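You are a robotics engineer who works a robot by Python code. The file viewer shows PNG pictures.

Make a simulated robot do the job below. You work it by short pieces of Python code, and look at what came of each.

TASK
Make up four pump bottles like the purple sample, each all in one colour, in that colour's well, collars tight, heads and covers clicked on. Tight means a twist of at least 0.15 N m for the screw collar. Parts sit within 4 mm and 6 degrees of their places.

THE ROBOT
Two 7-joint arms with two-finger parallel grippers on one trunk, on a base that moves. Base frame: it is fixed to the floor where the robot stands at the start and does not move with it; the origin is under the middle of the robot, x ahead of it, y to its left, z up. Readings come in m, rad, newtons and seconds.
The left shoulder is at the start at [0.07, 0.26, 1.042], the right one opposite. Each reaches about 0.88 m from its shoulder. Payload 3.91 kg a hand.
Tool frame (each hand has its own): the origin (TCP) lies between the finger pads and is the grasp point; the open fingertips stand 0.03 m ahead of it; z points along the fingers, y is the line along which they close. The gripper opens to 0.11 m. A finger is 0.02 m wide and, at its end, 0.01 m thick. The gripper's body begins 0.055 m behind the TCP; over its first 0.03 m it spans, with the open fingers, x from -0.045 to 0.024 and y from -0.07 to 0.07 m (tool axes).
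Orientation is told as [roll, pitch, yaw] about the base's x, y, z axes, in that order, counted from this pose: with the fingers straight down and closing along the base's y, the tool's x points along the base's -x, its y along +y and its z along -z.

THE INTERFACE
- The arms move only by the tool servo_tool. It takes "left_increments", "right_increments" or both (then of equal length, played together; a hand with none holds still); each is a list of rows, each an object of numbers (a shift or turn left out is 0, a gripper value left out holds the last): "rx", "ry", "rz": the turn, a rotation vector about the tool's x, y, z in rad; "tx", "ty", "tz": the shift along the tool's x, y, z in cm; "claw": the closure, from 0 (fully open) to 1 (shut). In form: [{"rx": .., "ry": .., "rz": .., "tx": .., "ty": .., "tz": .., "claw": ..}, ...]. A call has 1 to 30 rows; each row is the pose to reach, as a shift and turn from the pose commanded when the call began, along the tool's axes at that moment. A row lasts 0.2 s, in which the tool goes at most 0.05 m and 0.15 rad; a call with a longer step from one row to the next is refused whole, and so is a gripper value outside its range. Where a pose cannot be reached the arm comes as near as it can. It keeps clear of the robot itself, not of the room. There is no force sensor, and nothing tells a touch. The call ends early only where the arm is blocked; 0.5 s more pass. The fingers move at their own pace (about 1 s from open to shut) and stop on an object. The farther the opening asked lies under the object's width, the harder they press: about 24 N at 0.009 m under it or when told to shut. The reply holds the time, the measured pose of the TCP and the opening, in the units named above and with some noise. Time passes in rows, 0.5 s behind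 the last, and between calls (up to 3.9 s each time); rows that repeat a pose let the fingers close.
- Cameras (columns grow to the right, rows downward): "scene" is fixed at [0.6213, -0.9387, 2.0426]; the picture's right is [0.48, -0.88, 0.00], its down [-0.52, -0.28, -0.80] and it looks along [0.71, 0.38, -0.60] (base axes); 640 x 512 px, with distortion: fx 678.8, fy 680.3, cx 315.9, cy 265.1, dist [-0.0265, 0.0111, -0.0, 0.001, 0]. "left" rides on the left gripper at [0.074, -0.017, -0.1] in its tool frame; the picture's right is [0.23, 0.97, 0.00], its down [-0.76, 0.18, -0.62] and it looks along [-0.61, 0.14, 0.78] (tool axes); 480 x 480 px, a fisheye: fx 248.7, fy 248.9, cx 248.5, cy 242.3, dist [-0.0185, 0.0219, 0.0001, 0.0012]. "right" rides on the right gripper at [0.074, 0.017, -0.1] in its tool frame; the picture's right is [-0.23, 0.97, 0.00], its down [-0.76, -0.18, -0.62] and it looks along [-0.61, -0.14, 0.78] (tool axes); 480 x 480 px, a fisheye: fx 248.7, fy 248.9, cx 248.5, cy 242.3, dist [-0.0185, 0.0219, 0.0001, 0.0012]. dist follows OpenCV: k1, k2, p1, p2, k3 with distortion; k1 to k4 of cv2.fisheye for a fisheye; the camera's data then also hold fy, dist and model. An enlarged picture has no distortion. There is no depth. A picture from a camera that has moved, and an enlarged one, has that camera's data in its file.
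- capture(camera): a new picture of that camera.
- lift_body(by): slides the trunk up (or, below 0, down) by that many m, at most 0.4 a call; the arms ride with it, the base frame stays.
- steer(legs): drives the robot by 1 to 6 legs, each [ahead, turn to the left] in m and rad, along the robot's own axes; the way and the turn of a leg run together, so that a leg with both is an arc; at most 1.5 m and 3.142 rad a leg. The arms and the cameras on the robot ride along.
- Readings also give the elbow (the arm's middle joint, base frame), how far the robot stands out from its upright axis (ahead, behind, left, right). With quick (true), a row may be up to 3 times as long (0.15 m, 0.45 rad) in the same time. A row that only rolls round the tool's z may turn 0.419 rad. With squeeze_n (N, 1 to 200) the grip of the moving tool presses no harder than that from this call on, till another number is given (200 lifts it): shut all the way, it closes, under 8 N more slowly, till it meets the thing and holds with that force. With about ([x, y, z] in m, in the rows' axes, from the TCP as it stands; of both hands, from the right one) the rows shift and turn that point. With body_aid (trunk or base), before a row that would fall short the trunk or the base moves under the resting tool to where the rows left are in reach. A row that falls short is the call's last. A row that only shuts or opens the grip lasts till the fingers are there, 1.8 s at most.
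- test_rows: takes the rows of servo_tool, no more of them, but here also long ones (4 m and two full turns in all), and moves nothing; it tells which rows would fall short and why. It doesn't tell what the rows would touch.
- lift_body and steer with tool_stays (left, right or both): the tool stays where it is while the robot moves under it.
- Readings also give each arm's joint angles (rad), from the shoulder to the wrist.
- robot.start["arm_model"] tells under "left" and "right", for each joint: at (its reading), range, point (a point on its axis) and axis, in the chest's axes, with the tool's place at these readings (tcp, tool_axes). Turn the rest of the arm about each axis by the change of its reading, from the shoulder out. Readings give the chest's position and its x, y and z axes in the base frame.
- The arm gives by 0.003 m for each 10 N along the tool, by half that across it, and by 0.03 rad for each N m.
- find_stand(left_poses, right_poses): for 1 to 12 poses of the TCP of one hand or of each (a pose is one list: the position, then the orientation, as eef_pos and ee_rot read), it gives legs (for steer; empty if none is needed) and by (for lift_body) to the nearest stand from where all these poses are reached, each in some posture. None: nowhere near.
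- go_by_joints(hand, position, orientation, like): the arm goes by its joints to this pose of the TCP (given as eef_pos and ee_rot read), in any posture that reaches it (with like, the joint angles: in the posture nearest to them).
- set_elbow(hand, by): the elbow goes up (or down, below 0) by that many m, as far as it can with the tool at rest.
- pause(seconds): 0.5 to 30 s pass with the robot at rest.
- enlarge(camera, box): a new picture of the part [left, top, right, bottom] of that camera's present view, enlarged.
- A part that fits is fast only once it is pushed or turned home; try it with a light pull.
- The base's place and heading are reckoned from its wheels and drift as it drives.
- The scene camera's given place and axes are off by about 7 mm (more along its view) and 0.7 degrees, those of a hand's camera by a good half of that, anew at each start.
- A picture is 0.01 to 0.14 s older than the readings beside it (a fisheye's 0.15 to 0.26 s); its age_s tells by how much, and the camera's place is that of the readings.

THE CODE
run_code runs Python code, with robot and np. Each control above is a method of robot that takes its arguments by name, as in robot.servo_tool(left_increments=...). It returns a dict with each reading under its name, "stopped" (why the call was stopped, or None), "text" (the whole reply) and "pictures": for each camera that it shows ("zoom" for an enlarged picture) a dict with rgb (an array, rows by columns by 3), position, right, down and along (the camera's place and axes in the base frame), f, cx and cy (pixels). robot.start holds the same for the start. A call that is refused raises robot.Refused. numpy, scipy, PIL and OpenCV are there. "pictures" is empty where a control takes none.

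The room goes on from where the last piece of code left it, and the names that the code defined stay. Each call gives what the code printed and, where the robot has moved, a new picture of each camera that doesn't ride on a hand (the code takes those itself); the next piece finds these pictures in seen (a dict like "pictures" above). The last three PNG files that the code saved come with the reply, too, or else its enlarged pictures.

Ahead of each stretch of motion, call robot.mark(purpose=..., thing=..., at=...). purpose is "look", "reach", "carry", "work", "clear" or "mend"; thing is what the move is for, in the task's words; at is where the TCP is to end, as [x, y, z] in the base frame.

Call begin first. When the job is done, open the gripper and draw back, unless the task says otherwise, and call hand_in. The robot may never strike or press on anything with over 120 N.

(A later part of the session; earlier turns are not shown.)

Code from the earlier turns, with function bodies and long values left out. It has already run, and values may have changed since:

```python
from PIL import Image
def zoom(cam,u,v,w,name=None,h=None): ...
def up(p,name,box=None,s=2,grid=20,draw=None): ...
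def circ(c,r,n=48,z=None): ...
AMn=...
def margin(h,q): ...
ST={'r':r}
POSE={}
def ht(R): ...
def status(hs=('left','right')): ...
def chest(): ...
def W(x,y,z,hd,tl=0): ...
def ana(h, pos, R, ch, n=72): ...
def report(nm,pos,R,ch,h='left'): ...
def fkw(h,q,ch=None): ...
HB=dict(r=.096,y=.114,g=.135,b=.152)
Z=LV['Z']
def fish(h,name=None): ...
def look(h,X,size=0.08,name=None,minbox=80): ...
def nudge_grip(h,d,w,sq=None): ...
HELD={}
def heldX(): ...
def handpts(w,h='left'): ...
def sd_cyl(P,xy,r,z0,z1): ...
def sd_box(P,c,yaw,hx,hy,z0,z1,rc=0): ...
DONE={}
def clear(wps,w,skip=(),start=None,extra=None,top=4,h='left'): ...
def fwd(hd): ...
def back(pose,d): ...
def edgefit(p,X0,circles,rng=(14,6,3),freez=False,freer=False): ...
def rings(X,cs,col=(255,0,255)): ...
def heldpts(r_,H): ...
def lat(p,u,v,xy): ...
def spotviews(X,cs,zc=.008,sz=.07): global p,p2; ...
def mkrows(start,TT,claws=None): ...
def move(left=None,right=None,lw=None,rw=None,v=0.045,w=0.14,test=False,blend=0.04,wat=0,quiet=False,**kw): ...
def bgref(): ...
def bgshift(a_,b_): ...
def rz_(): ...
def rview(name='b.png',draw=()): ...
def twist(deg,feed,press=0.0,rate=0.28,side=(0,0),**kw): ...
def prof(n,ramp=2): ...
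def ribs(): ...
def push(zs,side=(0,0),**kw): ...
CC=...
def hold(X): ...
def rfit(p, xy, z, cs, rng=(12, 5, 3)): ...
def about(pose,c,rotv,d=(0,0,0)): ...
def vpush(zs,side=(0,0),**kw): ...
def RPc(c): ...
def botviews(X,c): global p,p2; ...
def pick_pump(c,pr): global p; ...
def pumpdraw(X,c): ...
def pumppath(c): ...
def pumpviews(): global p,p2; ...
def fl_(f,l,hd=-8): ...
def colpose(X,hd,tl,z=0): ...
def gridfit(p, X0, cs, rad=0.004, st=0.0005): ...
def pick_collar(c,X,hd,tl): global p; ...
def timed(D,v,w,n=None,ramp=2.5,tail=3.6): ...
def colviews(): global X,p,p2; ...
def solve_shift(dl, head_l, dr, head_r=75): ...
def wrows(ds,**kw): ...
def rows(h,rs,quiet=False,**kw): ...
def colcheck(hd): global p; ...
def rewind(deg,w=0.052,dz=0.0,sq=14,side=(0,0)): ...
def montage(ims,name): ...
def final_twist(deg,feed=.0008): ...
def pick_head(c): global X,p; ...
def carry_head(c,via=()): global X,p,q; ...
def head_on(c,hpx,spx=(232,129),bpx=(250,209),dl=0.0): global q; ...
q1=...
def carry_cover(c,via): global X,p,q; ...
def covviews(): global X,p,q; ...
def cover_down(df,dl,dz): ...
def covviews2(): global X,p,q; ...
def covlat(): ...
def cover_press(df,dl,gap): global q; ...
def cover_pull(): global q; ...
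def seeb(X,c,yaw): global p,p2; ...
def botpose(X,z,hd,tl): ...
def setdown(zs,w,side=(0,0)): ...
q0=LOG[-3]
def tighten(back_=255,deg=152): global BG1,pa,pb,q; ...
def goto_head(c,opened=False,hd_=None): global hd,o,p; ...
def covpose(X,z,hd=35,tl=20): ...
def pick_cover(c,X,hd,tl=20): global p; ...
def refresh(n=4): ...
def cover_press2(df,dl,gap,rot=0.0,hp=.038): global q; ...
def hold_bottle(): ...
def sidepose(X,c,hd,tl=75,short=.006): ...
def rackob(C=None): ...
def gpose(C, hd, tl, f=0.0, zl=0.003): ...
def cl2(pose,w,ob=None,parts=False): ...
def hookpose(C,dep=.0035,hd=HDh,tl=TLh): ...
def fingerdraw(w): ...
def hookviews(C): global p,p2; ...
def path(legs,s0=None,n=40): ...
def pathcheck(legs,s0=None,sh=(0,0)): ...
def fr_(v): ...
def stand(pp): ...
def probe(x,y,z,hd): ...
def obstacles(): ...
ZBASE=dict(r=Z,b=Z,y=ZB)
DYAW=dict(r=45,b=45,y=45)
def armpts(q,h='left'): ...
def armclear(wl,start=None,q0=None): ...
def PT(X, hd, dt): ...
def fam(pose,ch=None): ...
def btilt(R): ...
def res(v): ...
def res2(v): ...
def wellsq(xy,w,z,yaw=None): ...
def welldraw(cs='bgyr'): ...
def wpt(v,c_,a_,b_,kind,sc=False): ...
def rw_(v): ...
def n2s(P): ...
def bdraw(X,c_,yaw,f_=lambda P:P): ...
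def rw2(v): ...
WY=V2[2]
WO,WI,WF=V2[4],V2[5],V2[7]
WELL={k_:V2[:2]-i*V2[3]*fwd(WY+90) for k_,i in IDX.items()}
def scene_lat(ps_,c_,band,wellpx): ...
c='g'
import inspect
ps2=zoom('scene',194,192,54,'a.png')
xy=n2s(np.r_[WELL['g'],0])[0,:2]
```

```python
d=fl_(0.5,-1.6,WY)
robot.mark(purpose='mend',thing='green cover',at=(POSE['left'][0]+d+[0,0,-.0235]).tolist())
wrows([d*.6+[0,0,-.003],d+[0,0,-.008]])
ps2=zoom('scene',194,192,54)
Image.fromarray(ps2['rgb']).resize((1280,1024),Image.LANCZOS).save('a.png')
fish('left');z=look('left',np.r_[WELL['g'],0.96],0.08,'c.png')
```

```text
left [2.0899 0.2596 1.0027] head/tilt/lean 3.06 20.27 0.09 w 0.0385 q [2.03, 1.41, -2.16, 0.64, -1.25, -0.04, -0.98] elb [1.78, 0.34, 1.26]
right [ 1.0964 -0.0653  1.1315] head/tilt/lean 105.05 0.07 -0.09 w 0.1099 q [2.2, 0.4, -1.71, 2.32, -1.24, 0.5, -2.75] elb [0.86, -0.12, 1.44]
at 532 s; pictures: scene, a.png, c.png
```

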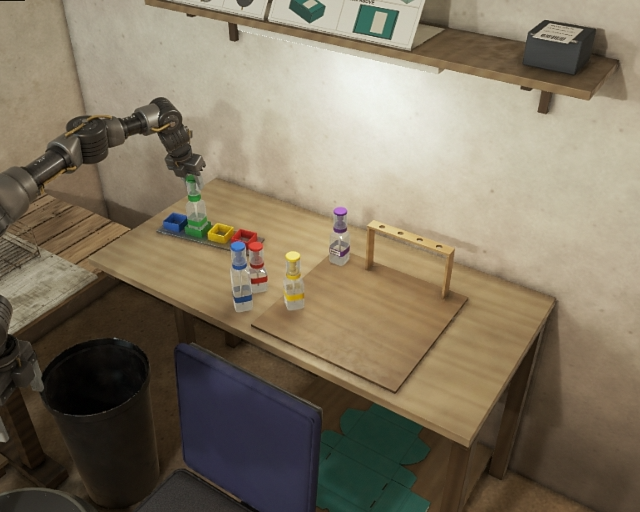

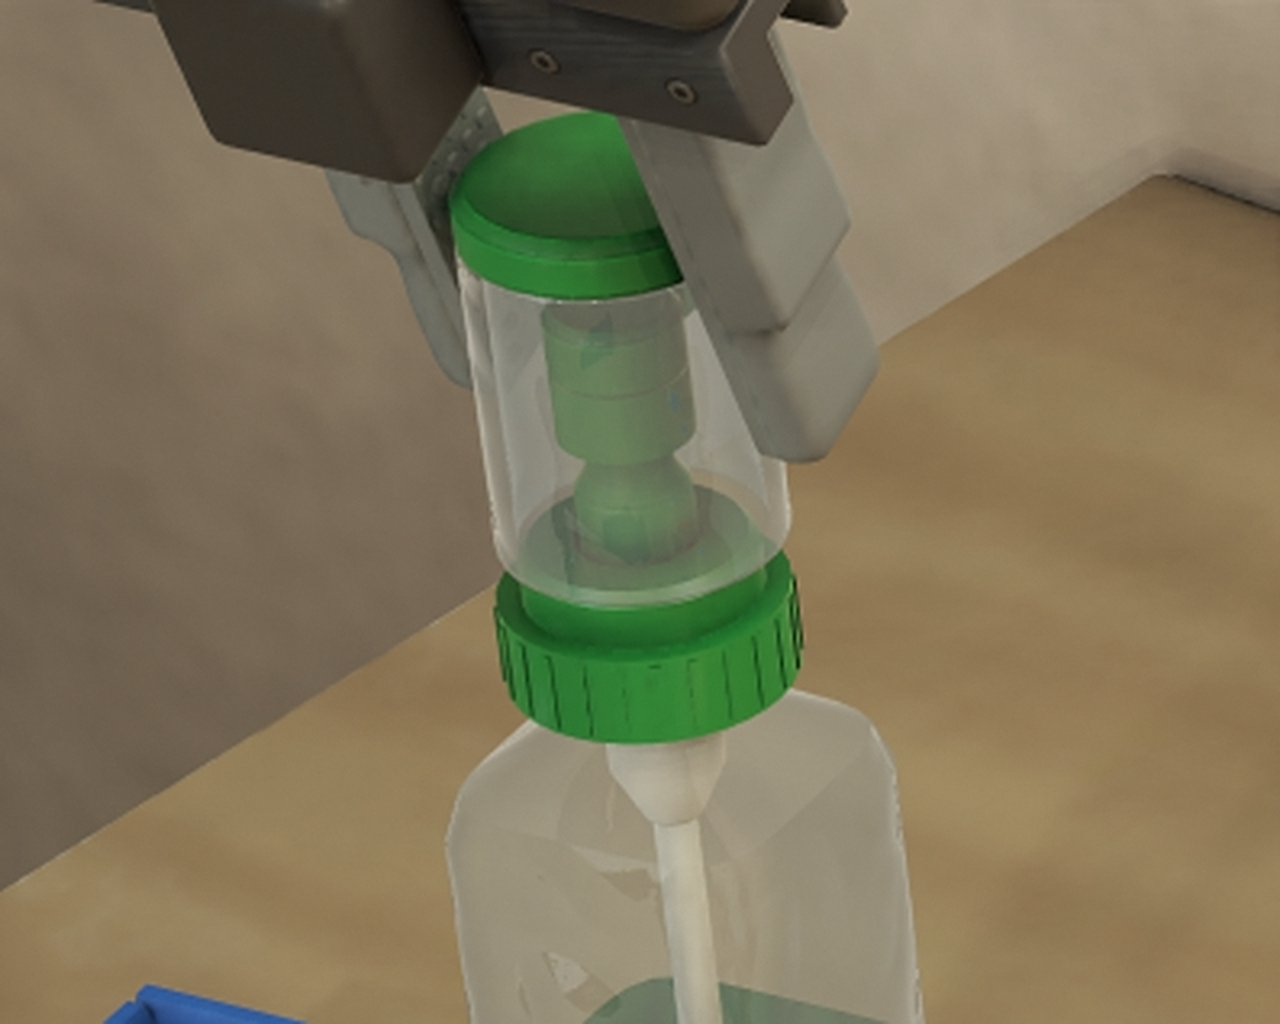

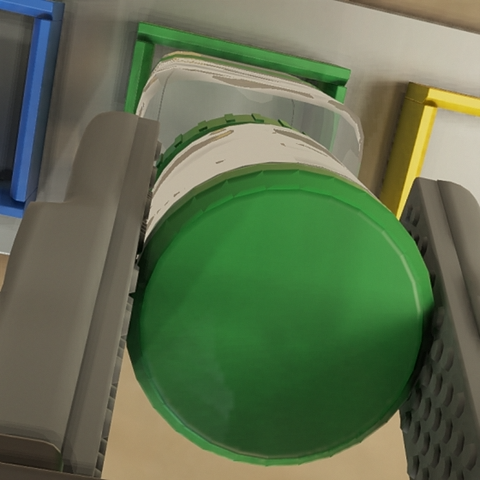

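```python
for nm,a,b in [('cover rim',(494,545),(790,510)),('cover mid',(476,400),(786,470)),('step',(521,570),(764,543)),('collar',(495,615),(802,585))]:
    A=lat(ps2,a[0]/2,a[1]/2,xy);B=lat(ps2,b[0]/2,b[1]/2,xy);print(nm,A,B,'mid',round((A[0]+B[0])/2,2),'w',round(B[0]-A[0],1))
import inspect
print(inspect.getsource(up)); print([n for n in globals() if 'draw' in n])
```

```text
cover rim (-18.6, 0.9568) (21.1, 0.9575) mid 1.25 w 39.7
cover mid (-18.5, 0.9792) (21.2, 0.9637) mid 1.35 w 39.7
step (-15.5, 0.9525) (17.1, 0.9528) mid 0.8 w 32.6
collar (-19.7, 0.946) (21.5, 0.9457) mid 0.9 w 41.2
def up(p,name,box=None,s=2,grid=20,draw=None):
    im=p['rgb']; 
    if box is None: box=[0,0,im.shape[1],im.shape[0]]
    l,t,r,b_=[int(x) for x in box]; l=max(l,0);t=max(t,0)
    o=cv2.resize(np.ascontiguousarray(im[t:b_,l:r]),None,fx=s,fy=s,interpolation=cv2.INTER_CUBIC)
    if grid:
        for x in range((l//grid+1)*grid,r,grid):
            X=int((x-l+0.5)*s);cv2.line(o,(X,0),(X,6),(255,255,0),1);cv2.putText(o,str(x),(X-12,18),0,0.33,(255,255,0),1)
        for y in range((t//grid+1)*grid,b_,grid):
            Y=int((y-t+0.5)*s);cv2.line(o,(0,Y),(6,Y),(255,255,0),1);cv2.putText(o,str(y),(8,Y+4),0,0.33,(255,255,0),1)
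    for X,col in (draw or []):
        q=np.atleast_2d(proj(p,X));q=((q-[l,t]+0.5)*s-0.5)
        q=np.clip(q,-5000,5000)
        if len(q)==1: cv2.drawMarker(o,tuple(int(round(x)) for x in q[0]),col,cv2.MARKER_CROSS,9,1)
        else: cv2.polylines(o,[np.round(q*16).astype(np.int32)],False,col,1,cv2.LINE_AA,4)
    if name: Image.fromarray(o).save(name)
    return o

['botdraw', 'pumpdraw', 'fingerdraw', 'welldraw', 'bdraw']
at 532 s; pictures: none, as the robot has not moved
```

```python
Xc=np.r_[WELL['g']+fl_(-.6,-.2,WY)[:2],0.9452]
Xv=heldX()+[0,0,HB['g']+.003]
print(Xc,Xv)
a=up(z,None,s=2,grid=40,draw=[(circ(Xc,.0206),(255,0,255)),(circ(np.r_[Xc[:2],.9565],.020),(0,255,255)),(circ(np.r_[Xc[:2],.9565+.056],.019),(255,255,0))])
Image.fromarray(a).save('c.png')
```

```text
[2.0899 0.2624 0.9452] [2.0927 0.2594 0.9553]
at 532 s; pictures: c.png
```

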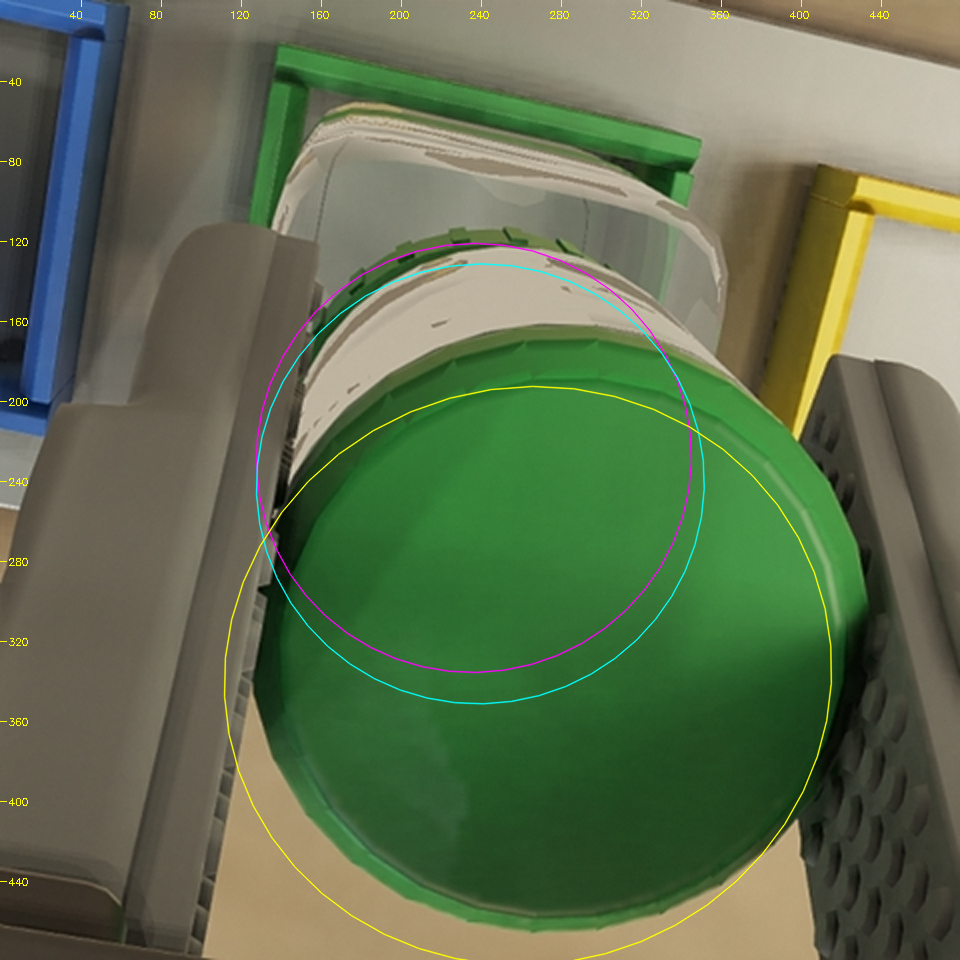

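```python
robot.mark(purpose='work',thing='green cover',at=(POSE['left'][0]+[0,0,-.0165]).tolist())
sd=fl_(-.2,.3,WY)[:2]
vpush([.004,.008,.011,.0135,.0155,.0165],side=sd)
ps2=zoom('scene',194,192,54)
Image.fromarray(ps2['rgb']).resize((1280,1024),Image.LANCZOS).save('a.png')
```

```text
left [2.0861 0.2595 0.9944] head/tilt/lean 2.68 20.7 -0.21 w 0.0385 q [1.99, 1.42, -2.16, 0.68, -1.22, -0.04, -0.96] elb [1.78, 0.35, 1.25]
right [ 1.0943 -0.0645  1.1326] head/tilt/lean 105.07 -0.01 0.09 w 0.1099 q [2.2, 0.4, -1.72, 2.32, -1.24, 0.49, -2.75] elb [0.86, -0.12, 1.44]
at 534 s; pictures: scene, a.png
```

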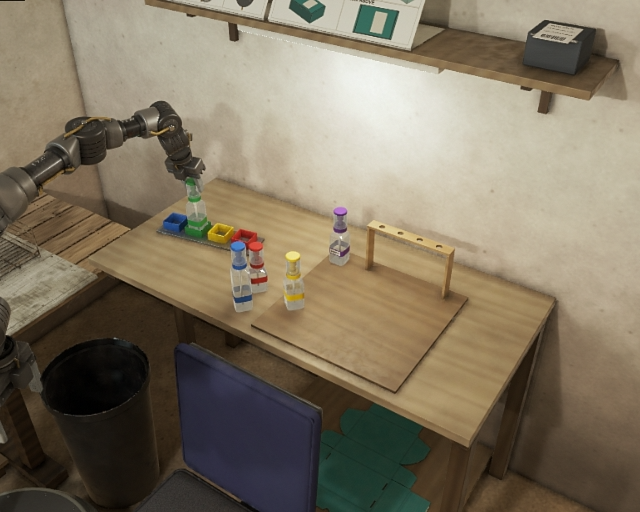

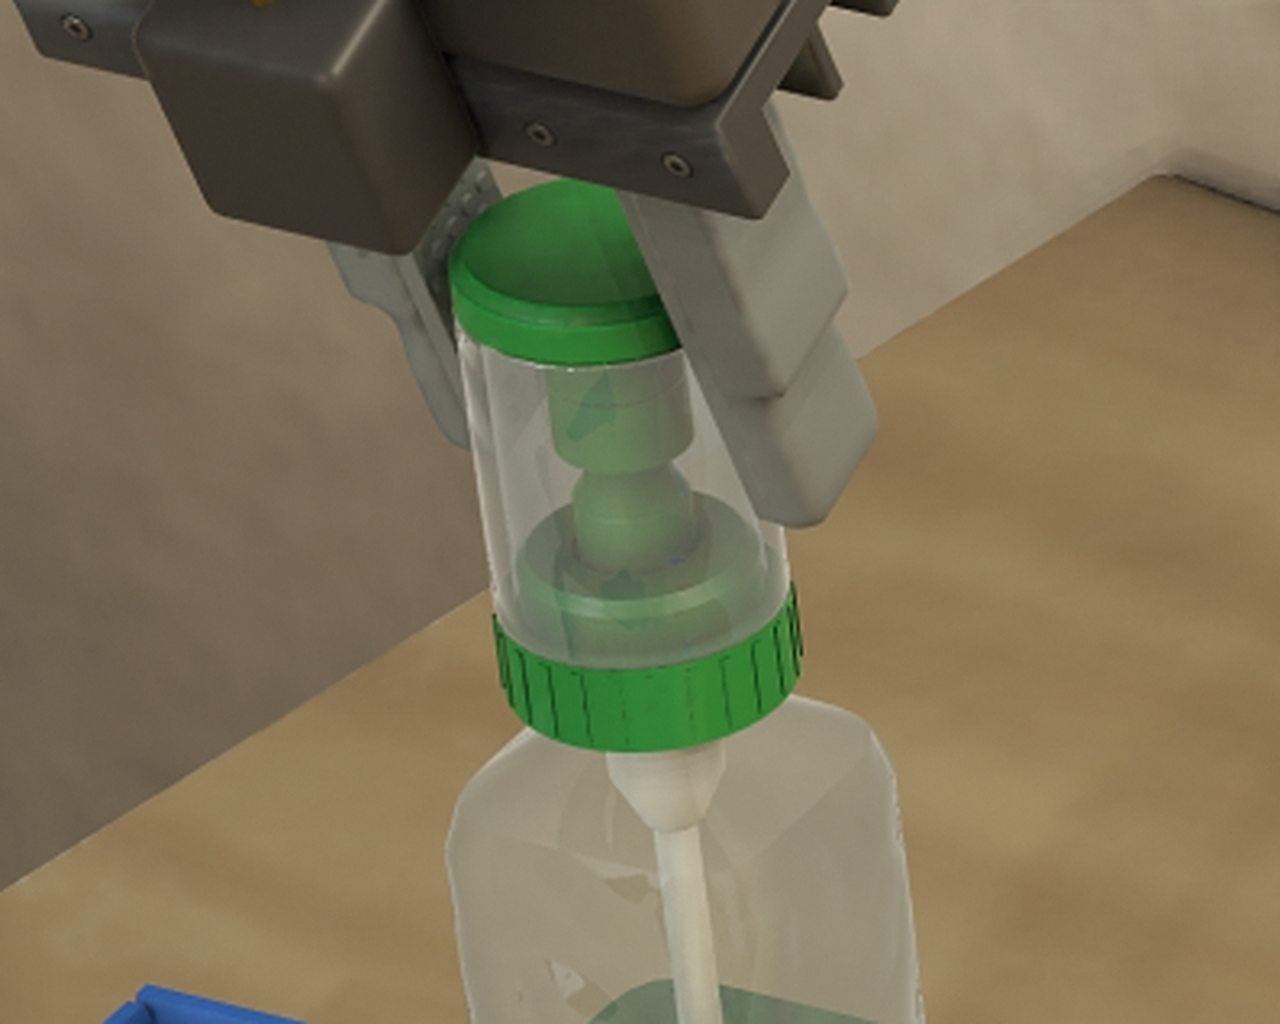

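```python
robot.mark(purpose='work',thing='green cover',at=(POSE['left'][0]+[0,0,.005]).tolist())
vpush([-.004,-.008,-.0115])
ps3=zoom('scene',194,192,54)
Image.fromarray(ps3['rgb']).resize((1280,1024),Image.LANCZOS).save('a.png')
```

```text
left [2.0881 0.261  0.9998] head/tilt/lean 2.59 20.23 0.12 w 0.0385 q [2.03, 1.42, -2.15, 0.66, -1.25, -0.06, -0.98] elb [1.78, 0.35, 1.25]
right [ 1.0953 -0.0656  1.1315] head/tilt/lean 105.03 0.07 -0.05 w 0.1099 q [2.2, 0.4, -1.71, 2.32, -1.24, 0.5, -2.75] elb [0.86, -0.12, 1.44]
at 535 s; pictures: scene, a.png
```

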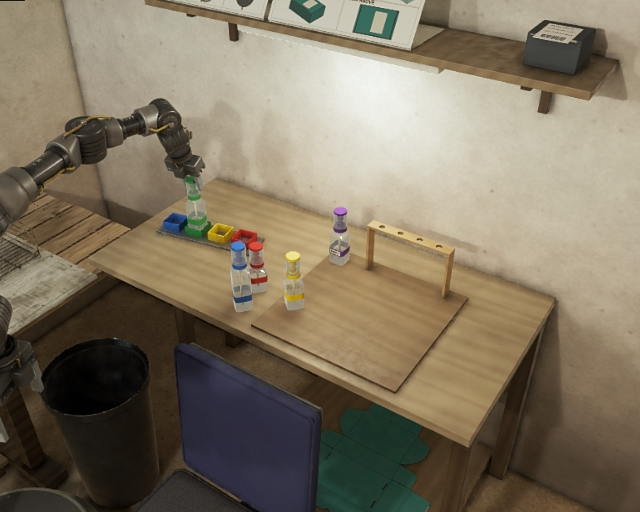

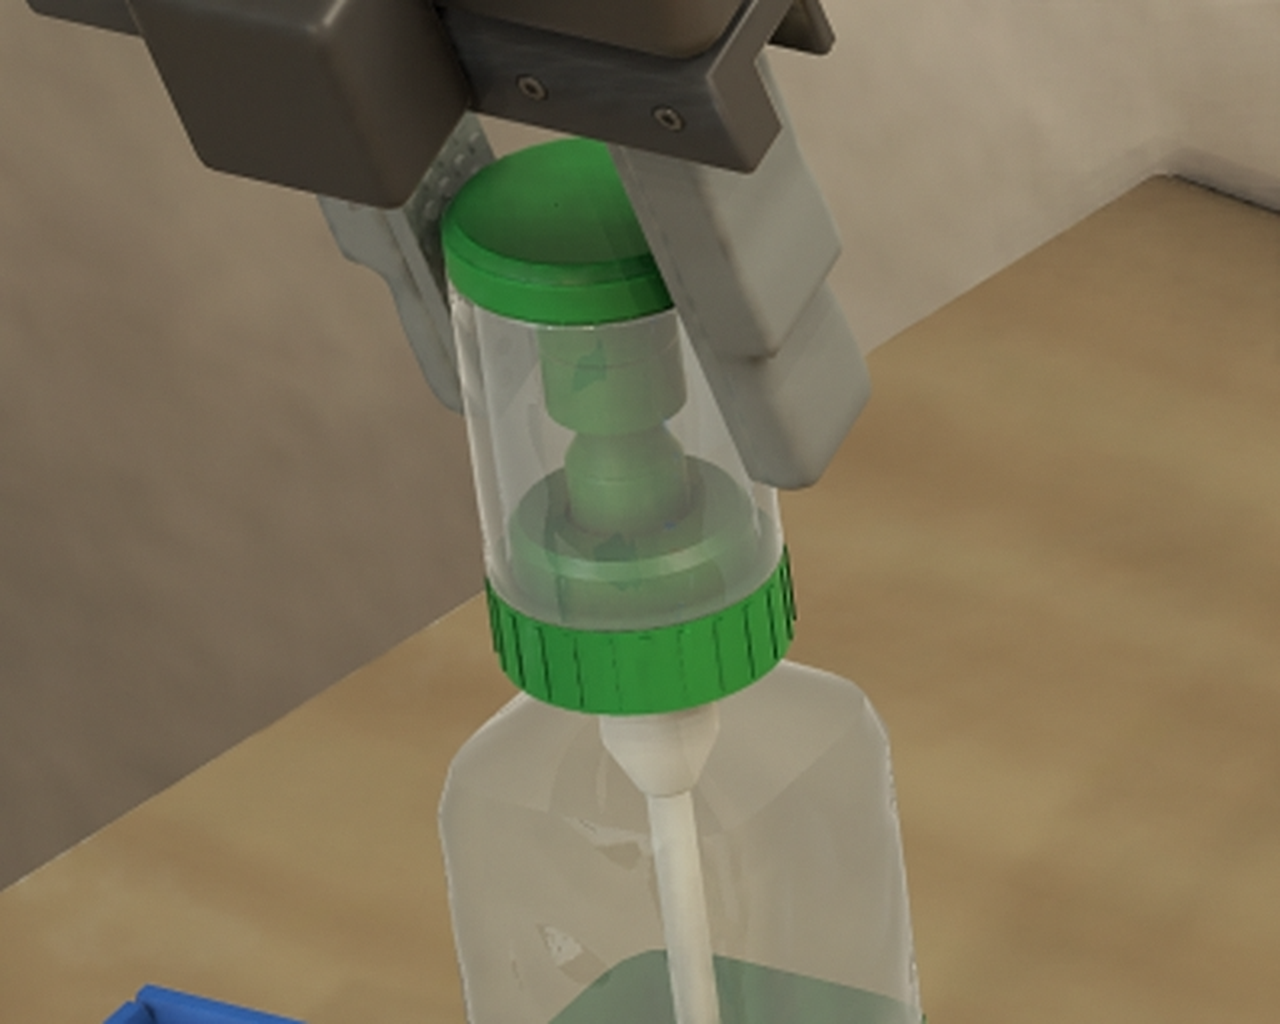

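```python
robot.mark(purpose='carry',thing='green bottle',at=(POSE['left'][0]+[0,0,-.005]).tolist())
setdown([.003,.005],.066);status(['left'])
ps3=zoom('scene',196,205,90,'a.png')
```

```text
left [2.0896 0.262  0.9937] head/tilt/lean 2.74 20.02 0.02 w 0.0663 q [1.99, 1.41, -2.15, 0.65, -1.23, -0.02, -0.97] elb [1.78, 0.35, 1.25]
at 536 s; pictures: scene, a.png
```

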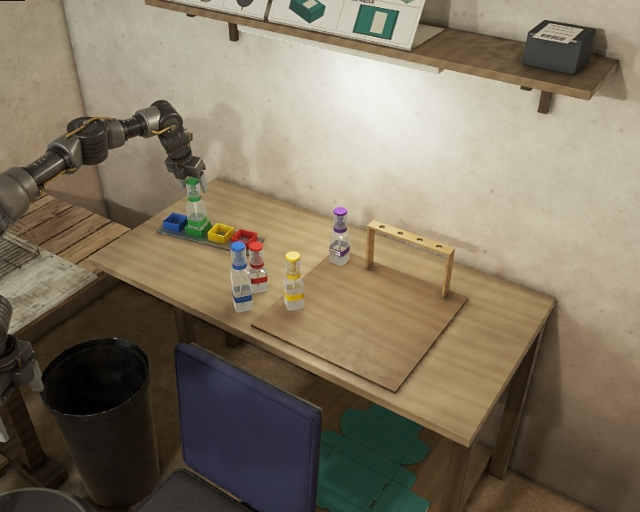

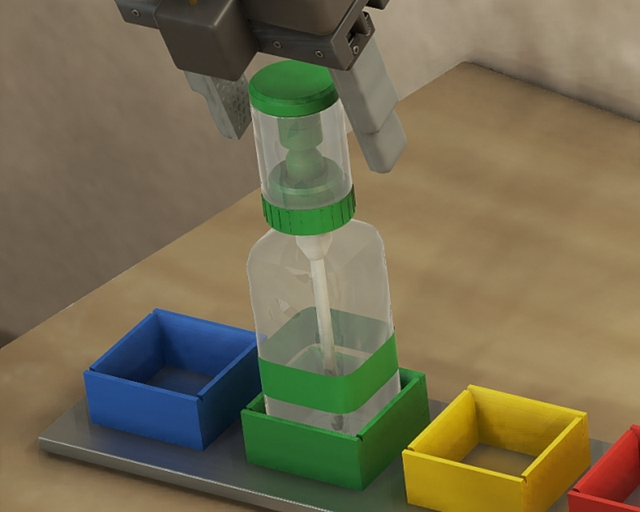

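```python
DONE['g']=WELL['g'].copy();ZBASE['g']=WF;DYAW['g']=WY
for k_ in 'rby': DYAW[k_]=42.1
print(AMn['left']['rng'],chest())
c='b';Xb=np.r_[DONE['b'],Z]
G=sidepose(Xb,'b',-48,70);PRE=back(G,.085)
print(G[0],PRE[0],fam(G),fam(PRE))
report('pre',*PRE,chest())
for k_ in 'bry':
    Xw=np.r_[WELL[k_],WF];print(k_,fam(sidepose(Xw,k_,WY,70)),fam(sidepose(Xw+[0,0,.05],k_,WY,70)))
    print(k_,fam(sidepose(np.r_[DONE[k_],ZBASE[k_]],k_,-48,70)))
q0=np.array(ST['r']['left_joint angles']);q1=np.array(fam(PRE)[1])
for t in np.linspace(0,1,9):
    q=q0*(1-t)+q1*t;x,R,P=fkw('left',q);print(t,x.round(3),ht(R),q.round(2))
```

```text
[[-1.1519  2.9671]
 [-0.4014  2.5656]
 [-2.5656  2.5656]
 [ 0.0349  2.5133]
 [-1.4661  1.4661]
 [-2.0071  2.0071]
 [-3.002   3.002 ]] (1.1338, 0.3298, 1.2327, -1.306)
[ 1.8295 -0.0662  0.9163] [ 1.7761 -0.0068  0.9453] (0.72, [1.03, 1.26, -1.83, 1.79, 0.57, -0.94, -1.62]) None
pre          sw(j2<90) (-178.0, 177.0) sw(j2>90) None best [ 0.81  1.33 -1.74  2.1   1.05 -1.04 -2.1 ] m0.42 sw70
b None None
b (0.72, [1.03, 1.26, -1.83, 1.79, 0.57, -0.94, -1.62])
r (0.88, [0.6, 1.1, -1.02, 0.92, 0.01, -0.98, -1.2]) (0.99, [0.98, 1.23, -1.49, 1.06, -0.34, -1.02, -0.78])
r (1.13, [0.36, 1.12, -0.89, 1.38, 0.34, -0.52, -1.74])
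y (1.01, [0.81, 1.37, -1.53, 1.19, -0.21, -1.0, -0.68]) (0.98, [0.91, 1.46, -1.52, 1.31, -0.32, -1.03, -0.7])
y (1.11, [0.71, 0.88, -0.98, 1.15, 0.18, -0.59, -1.84])
Traceback (most recent call last):
  File "code237", line 11, in <module>
    q0=np.array(ST['r']['left_joint angles']);q1=np.array(fam(PRE)[1])
                                                          ~~~~~~~~^^^
TypeError: 'NoneType' object is not subscriptable
at 536 s; pictures: none, as the robot has not moved
```

```python
def allsol(pose,step=8):
    S_=ana('left',*pose,chest());S_=S_[np.argsort(S_[:,0])]
    for q in S_[::step]: print('  ',q.round(2),'m%.2f'%margin('left',q),'elb',fkw('left',q)[2][3].round(2))
Xw=np.r_[WELL['b'],WF]
for nm,p_ in [('bwell',sidepose(Xw,'b',WY,70)),('bwell+5',sidepose(Xw+[0,0,.05],'b',WY,70)),('pre',PRE)]:
    report(nm,*p_,chest())
    try: allsol(p_)
    except Exception as e: print(e)
```

```text
bwell        sw(j2<90) (-167.0, 167.0) sw(j2>90) (-11.0, 61.0) best [ 0.5   1.71 -1.61  1.46  0.06 -0.92 -0.55] m0.86 sw30
   [-1.09  1.97 -0.6   1.46 -0.1  -0.91  0.26] m0.06 elb [1.78 0.3  1.27]
   [-0.81  0.97  0.63  1.46  0.2  -0.83 -1.73] m0.34 elb [1.68 0.54 1.08]
   [-0.52  0.77  0.78  1.46  0.19 -0.78 -2.19] m0.63 elb [1.64 0.51 1.  ]
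   [-0.24  0.59  0.99  1.46  0.14 -0.74 -2.63] m0.37 elb [1.61 0.44 0.94]
   [ 0.04  1.72 -1.24  1.46  0.03 -0.92 -0.43] m0.85 elb [1.77 0.42 1.26]
   [ 0.46  0.41  1.57  1.46 -0.04 -0.71  2.67] m0.34 elb [1.61 0.24 0.93]
   [ 0.76  0.44  1.84  1.46 -0.12 -0.73  2.24] m0.72 elb [1.64 0.17 0.99]
   [ 1.04  1.73 -2.05  1.46  0.08 -0.91 -0.7 ] m0.51 elb [1.76 0.46 1.24]
   [ 1.32  1.75 -2.26  1.46  0.1  -0.91 -0.8 ] m0.31 elb [1.75 0.48 1.23]
   [ 1.59  1.81 -2.43  1.46  0.13 -0.9  -0.94] m0.14 elb [1.74 0.49 1.21]
   [ 1.87  1.06  2.54  1.46 -0.14 -0.9   0.51] m0.03 elb [1.77 0.25 1.26]
   [ 2.47  1.33  2.4   1.46 -0.02 -0.92 -0.13] m0.16 elb [1.78 0.37 1.27]
bwell+5      sw(j2<90) (-169.0, 14.0) sw(j2>90) (-25.0, 153.0) best [ 0.85  0.47  1.77  1.56 -0.01 -0.83  2.14] m0.80 sw-122
   [-1.08  2.15 -0.82  1.56 -0.07 -0.88  0.48] m0.07 elb [1.77 0.25 1.3 ]
   [-0.41  1.91 -0.97  1.56 -0.05 -0.89 -0.12] m0.66 elb [1.77 0.37 1.32]
   [ 0.35  1.82 -1.42  1.56 -0.03 -0.9  -0.5 ] m0.75 elb [1.76 0.45 1.29]
   [ 1.1   1.84 -1.92  1.56 -0.01 -0.9  -0.81] m0.64 elb [1.74 0.5  1.26]
   [ 1.83  1.99 -2.28  1.56  0.02 -0.9  -1.28] m0.29 elb [1.71 0.54 1.18]
   [ 2.43  2.27 -2.28  1.56  0.06 -0.89 -1.96] m0.28 elb [1.66 0.54 1.05]
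   [ 2.95  2.53 -2.07  1.56  0.07 -0.86 -2.69] m0.02 elb [1.62 0.43 0.94]
pre          sw(j2<90) (-178.0, 177.0) sw(j2>90) None best [ 0.81  1.33 -1.74  2.1   1.05 -1.04 -2.1 ] m0.42 sw70
   [-0.23  0.79 -0.01  2.12  0.36 -0.94 -2.47] m0.39 elb [1.65 0.43 0.97]
   [-0.18  1.03 -0.31  2.11  0.6  -0.96 -2.34] m0.40 elb [1.71 0.42 1.03]
   [-0.04  0.2   0.55  2.12 -0.24 -0.93 -2.79] m0.21 elb [1.49 0.34 0.86]
   [ 0.16 -0.06  0.88  2.11 -0.57 -0.96 -2.97] m0.03 elb [1.43 0.25 0.86]
   [ 0.69  1.33 -1.58  2.1   1.02 -1.03 -2.11] m0.41 elb [1.77 0.35 1.14]
   [ 1.27  1.28 -2.32  2.09  1.18 -1.07 -2.03] m0.24 elb [1.78 0.31 1.17]
at 536 s; pictures: none, as the robot has not moved
```

```python
q0=np.array(ST['r']['left_joint angles']);q1=np.array([0.81,1.33,-1.74,2.1,1.05,-1.04,-2.1])
for t in np.linspace(0,1,9):
    q=q0*(1-t)+q1*t;x,R,P=fkw('left',q);print(t,x.round(3),ht(R),q.round(2))
cands={
'A':[W(2.05,.258,1.03,0,28),W(1.97,.17,1.07,-20,52),W(1.83,.05,1.03,-42,68),PRE],
'B':[W(2.055,.258,1.02,0,30),W(1.98,.19,1.04,-15,55),W(1.86,.09,1.0,-38,68),PRE],
'C':[W(2.05,.258,1.02,0,32),W(1.95,.17,1.02,-22,58),PRE],
}
for k_,wl in cands.items():
    print(k_,armclear(wl),clear(wl,.075));move(left=wl,test=True)
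```

```text
0.0 [2.089 0.259 0.994] (2.68, 19.98, 0.01) [ 1.99  1.41 -2.15  0.65 -1.23 -0.02 -0.97]
0.125 [2.117 0.191 0.984] (-15.22, 32.96, -6.32) [ 1.84  1.4  -2.1   0.83 -0.94 -0.15 -1.11]
0.25 [2.112 0.111 0.973] (-30.12, 43.77, -12.6) [ 1.69  1.39 -2.05  1.01 -0.66 -0.28 -1.26]
0.375 [2.075 0.037 0.961] (-41.67, 53.17, -17.19) [ 1.55  1.38 -2.    1.19 -0.37 -0.4  -1.4 ]
0.5 [ 2.015 -0.02   0.951] (-49.48, 61.36, -19.18) [ 1.4   1.37 -1.95  1.37 -0.09 -0.53 -1.54]
0.625 [ 1.944 -0.051  0.946] (-53.54, 67.99, -18.15) [ 1.25  1.36 -1.89  1.56  0.2  -0.66 -1.68]
0.75 [ 1.876 -0.056  0.946] (-54.27, 72.31, -14.14) [ 1.1   1.35 -1.84  1.74  0.48 -0.79 -1.82]
0.875 [ 1.82  -0.039  0.947] (-52.25, 73.2, -7.82) [ 0.96  1.34 -1.79  1.92  0.77 -0.91 -1.96]
1.0 [ 1.777 -0.004  0.944] (-47.79, 69.64, -0.39) [ 0.81  1.33 -1.74  2.1   1.05 -1.04 -2.1 ]
A ('q end', [1.42, 1.23, -2.53, 2.09, 1.25, -1.08, -2.0], 'err 0.0002', 'min margin 0.01', [('done_g', 121), ('backrest', 144), ('table', 174)]) [('done_g', 13), ('done_b', 33), ('backrest', 90), ('done_r', 94)]
left 16 rows; sim [ 1.4165  1.2302 -2.5345  2.0874  1.2502 -1.0811 -2.0011] 0.00019954410192827348
every row is in reach
B ('q end', [1.42, 1.23, -2.54, 2.09, 1.25, -1.08, -2.0], 'err 0.0001', 'min margin 0.02', [('done_g', 120), ('backrest', 144), ('table', 174)]) [('done_g', 9), ('done_b', 32), ('backrest', 90), ('done_r', 95)]
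left 16 rows; sim [ 1.4171  1.2299 -2.5356  2.0873  1.2506 -1.0812 -2.001 ] 0.00014225276105864836
every row is in reach
C ('q end', [1.42, 1.23, -2.54, 2.09, 1.25, -1.08, -2.0], 'err 0.0001', 'min margin 0.02', [('done_g', 119), ('backrest', 144), ('table', 174)]) [('done_g', 11), ('done_b', 30), ('backrest', 90), ('done_r', 92)]
left 15 rows; sim [ 1.4205  1.2285 -2.5407  2.0872  1.2523 -1.0817 -2.0001] 0.00012978606656990964
every row is in reach
at 536 s; pictures: scene
```

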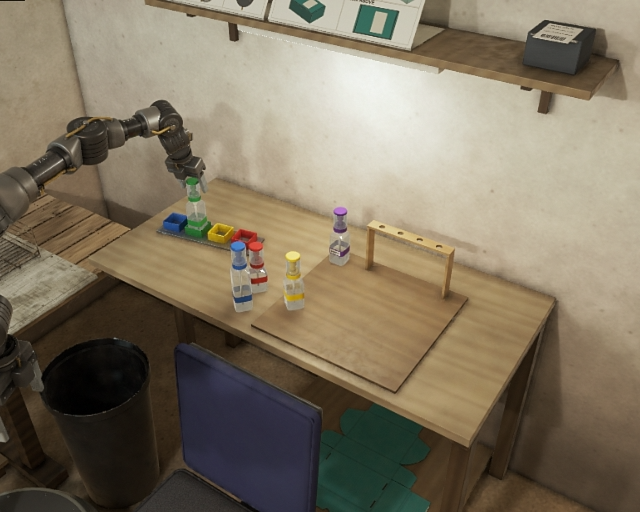

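```python
wl=[W(2.06,.259,1.03,1,26),W(1.97,.17,1.07,-20,52),W(1.82,.055,1.02,-42,68),PRE]
print(clear(wl,.066),clear([G],.085,start=PRE))
robot.mark(purpose='reach',thing='blue bottle',at=PRE[0].tolist())
move(left=wl,lw=.088,wat=.3)
fish('left','b.png')
z=look('left',Xb+[0,0,.09],0.24)
up(z,'c.png',s=2,grid=40,draw=bdraw(Xb,'b',42.1));
```

```text
[('done_g', 8), ('done_b', 32), ('backrest', 90), ('done_r', 96)] [('done_b', 17), ('done_r', 18), ('board', 89), ('done_y', 90)]
left n 16 err mm [ 0.5 -3.3  0.3] deg [0.01 0.16 0.29]
left [ 1.7766 -0.0101  0.9456] head/tilt/lean -47.71 69.88 0.11 w 0.0884 q [1.18, 1.29, -2.19, 2.08, 1.13, -1.07, -2.03] elb [1.78, 0.32, 1.17]
at 540 s; pictures: scene, b.png, c.png
```

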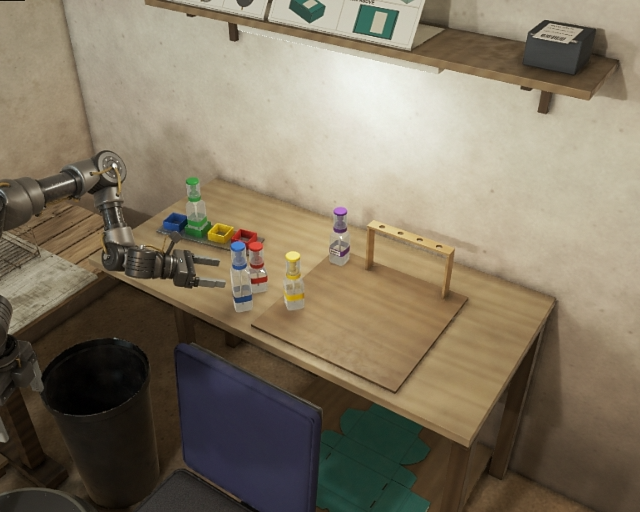

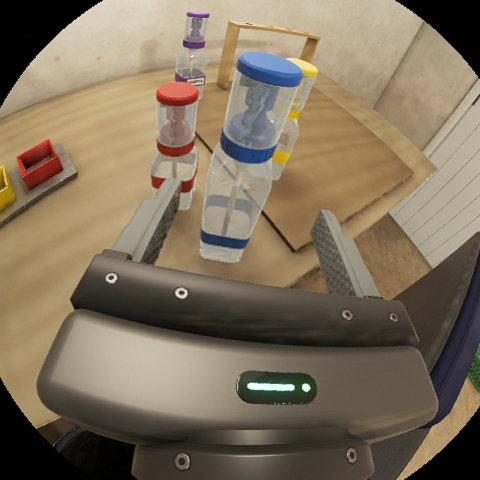

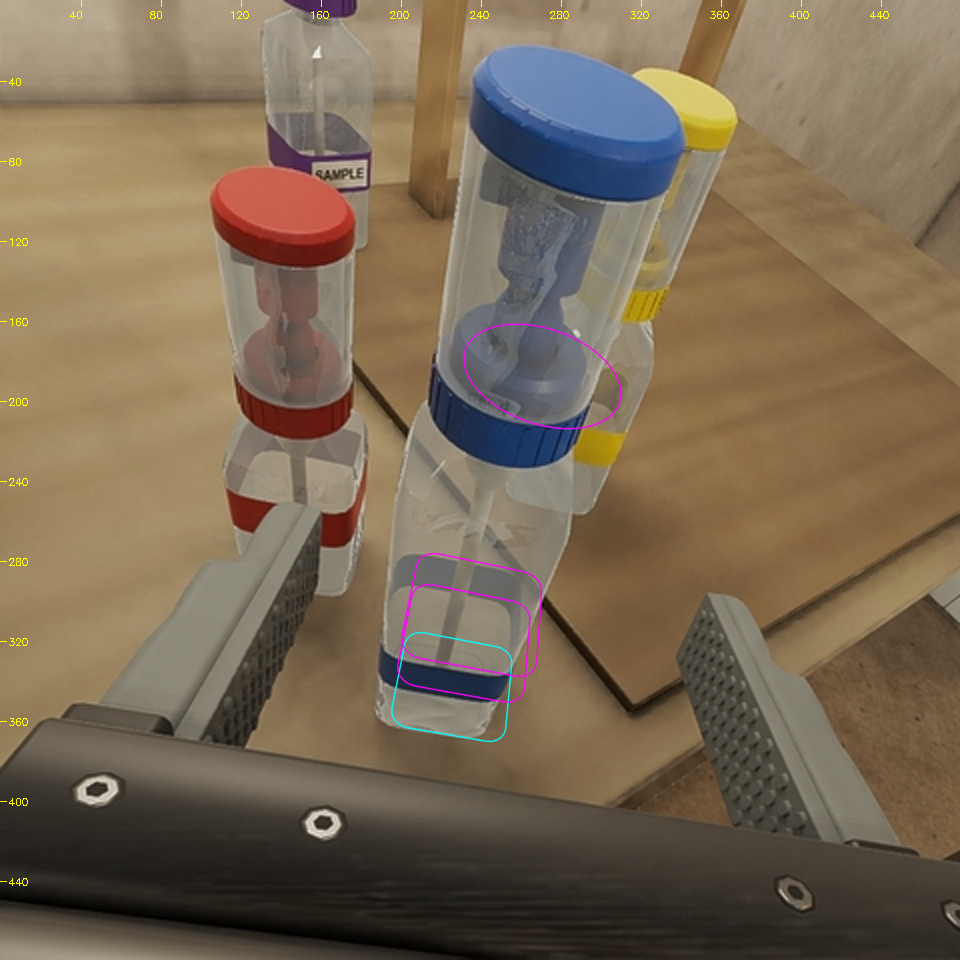

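```python
fish('left');fish('left')
Xb1=Xb+fl_(0,8.5,-48)
z1=look('left',Xb1+[0,0,.03],0.10);z2=look('left',Xb1+[0,0,.185],0.10)
top=lambda X,c_:[(circ(X+[0,0,HB[c_]+.003+.0505],.0205),(0,255,0))]
a=up(z1,None,s=2,grid=40,draw=bdraw(Xb1,'b',42.1));b=up(z2,None,s=2,grid=40,draw=bdraw(Xb1,'b',42.1)+top(Xb1,'b'))
montage([a,b],'c.png');print(CC)
```

```text
[(0.0179, 0.0558), (0.0199, 0.0538)]
at 540 s; pictures: c.png
```

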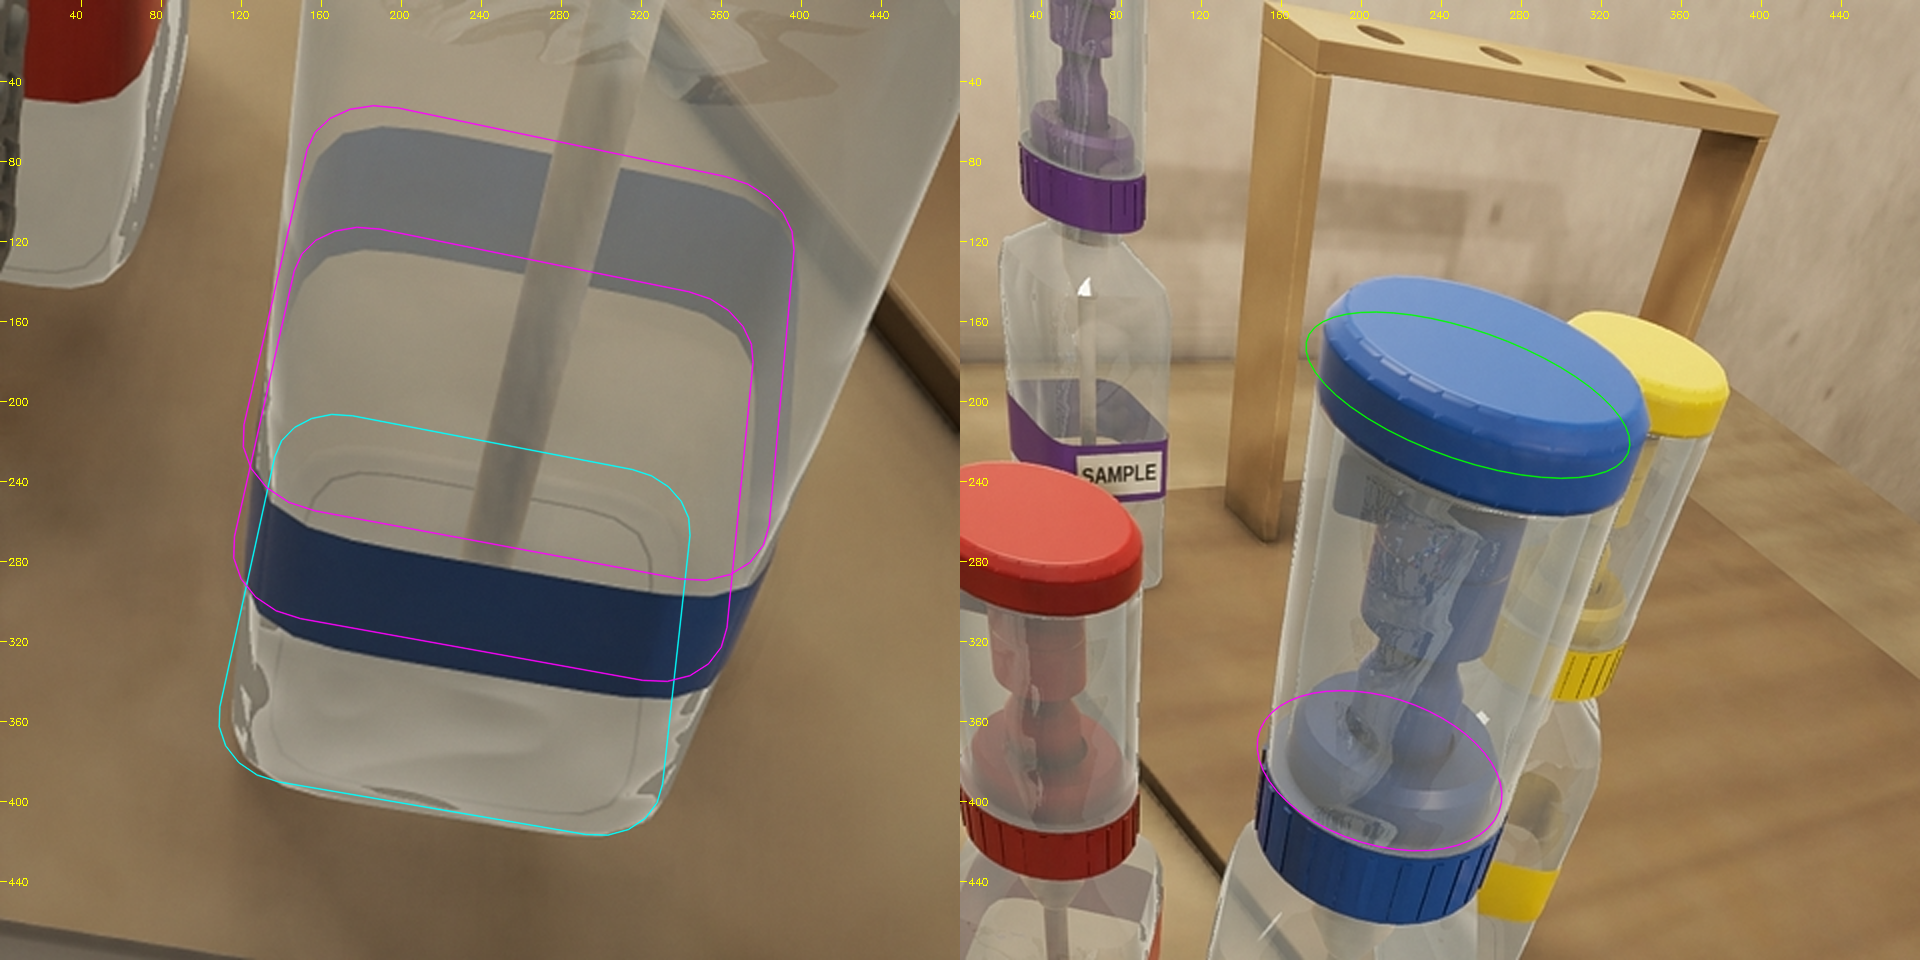

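```python
Xb=Xb1+fl_(-1.8,-.8,-48);DONE['b']=Xb[:2].copy()
for k_ in 'ry': DONE[k_]=DONE[k_]+fl_(-1.8,7.7,-48)[:2]
G=sidepose(Xb,'b',-47.8,70)
wl=[back(G,.05),G];print(clear(wl,.082))
robot.mark(purpose='reach',thing='blue bottle',at=G[0].tolist())
move(left=wl,lw=.078,blend=.02)
fish('left','b.png');z=look('left',Xb+[0,0,.09],0.14)
up(z,'c.png',s=2,grid=40,draw=bdraw(Xb,'b',42.1));
```

```text
[('done_b', 15), ('done_r', 19), ('backrest', 89), ('done_y', 90)]
left n 6 err mm [ 1.1  3.3 -1.7] deg [-0.14 -0.29 -0.17]
left [ 1.8351 -0.0565  0.9146] head/tilt/lean -47.97 70.3 -0.12 w 0.0785 q [1.17, 1.26, -2.04, 1.79, 0.62, -0.94, -1.59] elb [1.77, 0.3, 1.17]
at 541 s; pictures: scene, b.png, c.png
```

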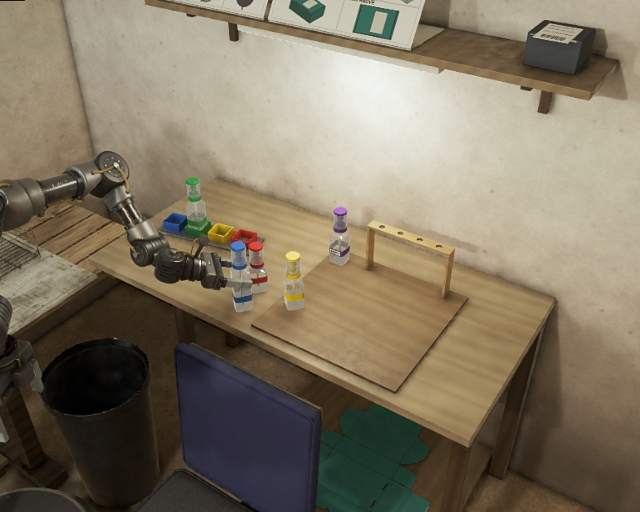

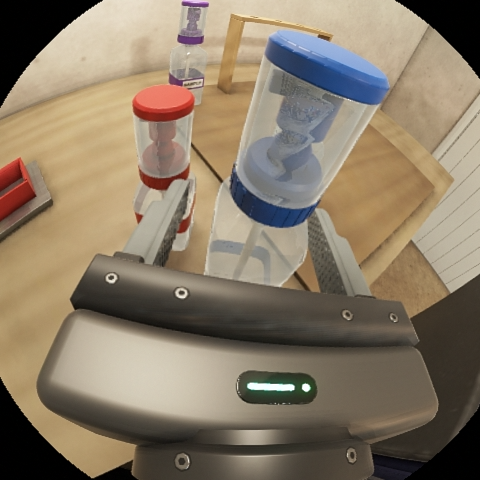

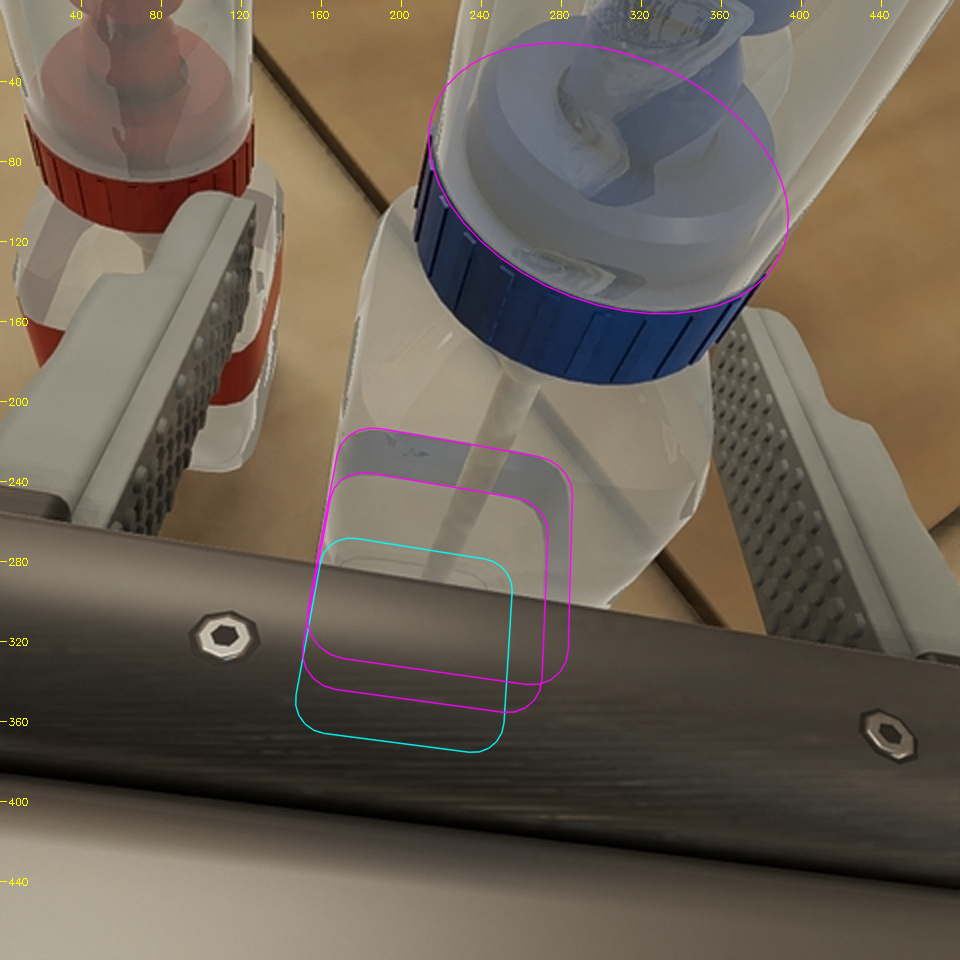

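```python
nudge_grip('left',fl_(0.5,-2.8,-48),0.0,sq=25)
fish('left');fish('left','b.png');z=look('left',Xb+[0,0,.10],0.14)
up(z,'c.png',s=2,grid=40,draw=bdraw(Xb,'b',42.1));print(POSE['left'][1].T@(Xb-POSE['left'][0]))
```

```text
left [ 1.8325 -0.0595  0.9142] head/tilt/lean -47.87 70.25 -0.1 w 0.0494 q [1.16, 1.25, -2.03, 1.79, 0.62, -0.94, -1.59] elb [1.77, 0.3, 1.16]
[-0.1064 -0.0008  0.0455]
at 543 s; pictures: scene, b.png, c.png
```

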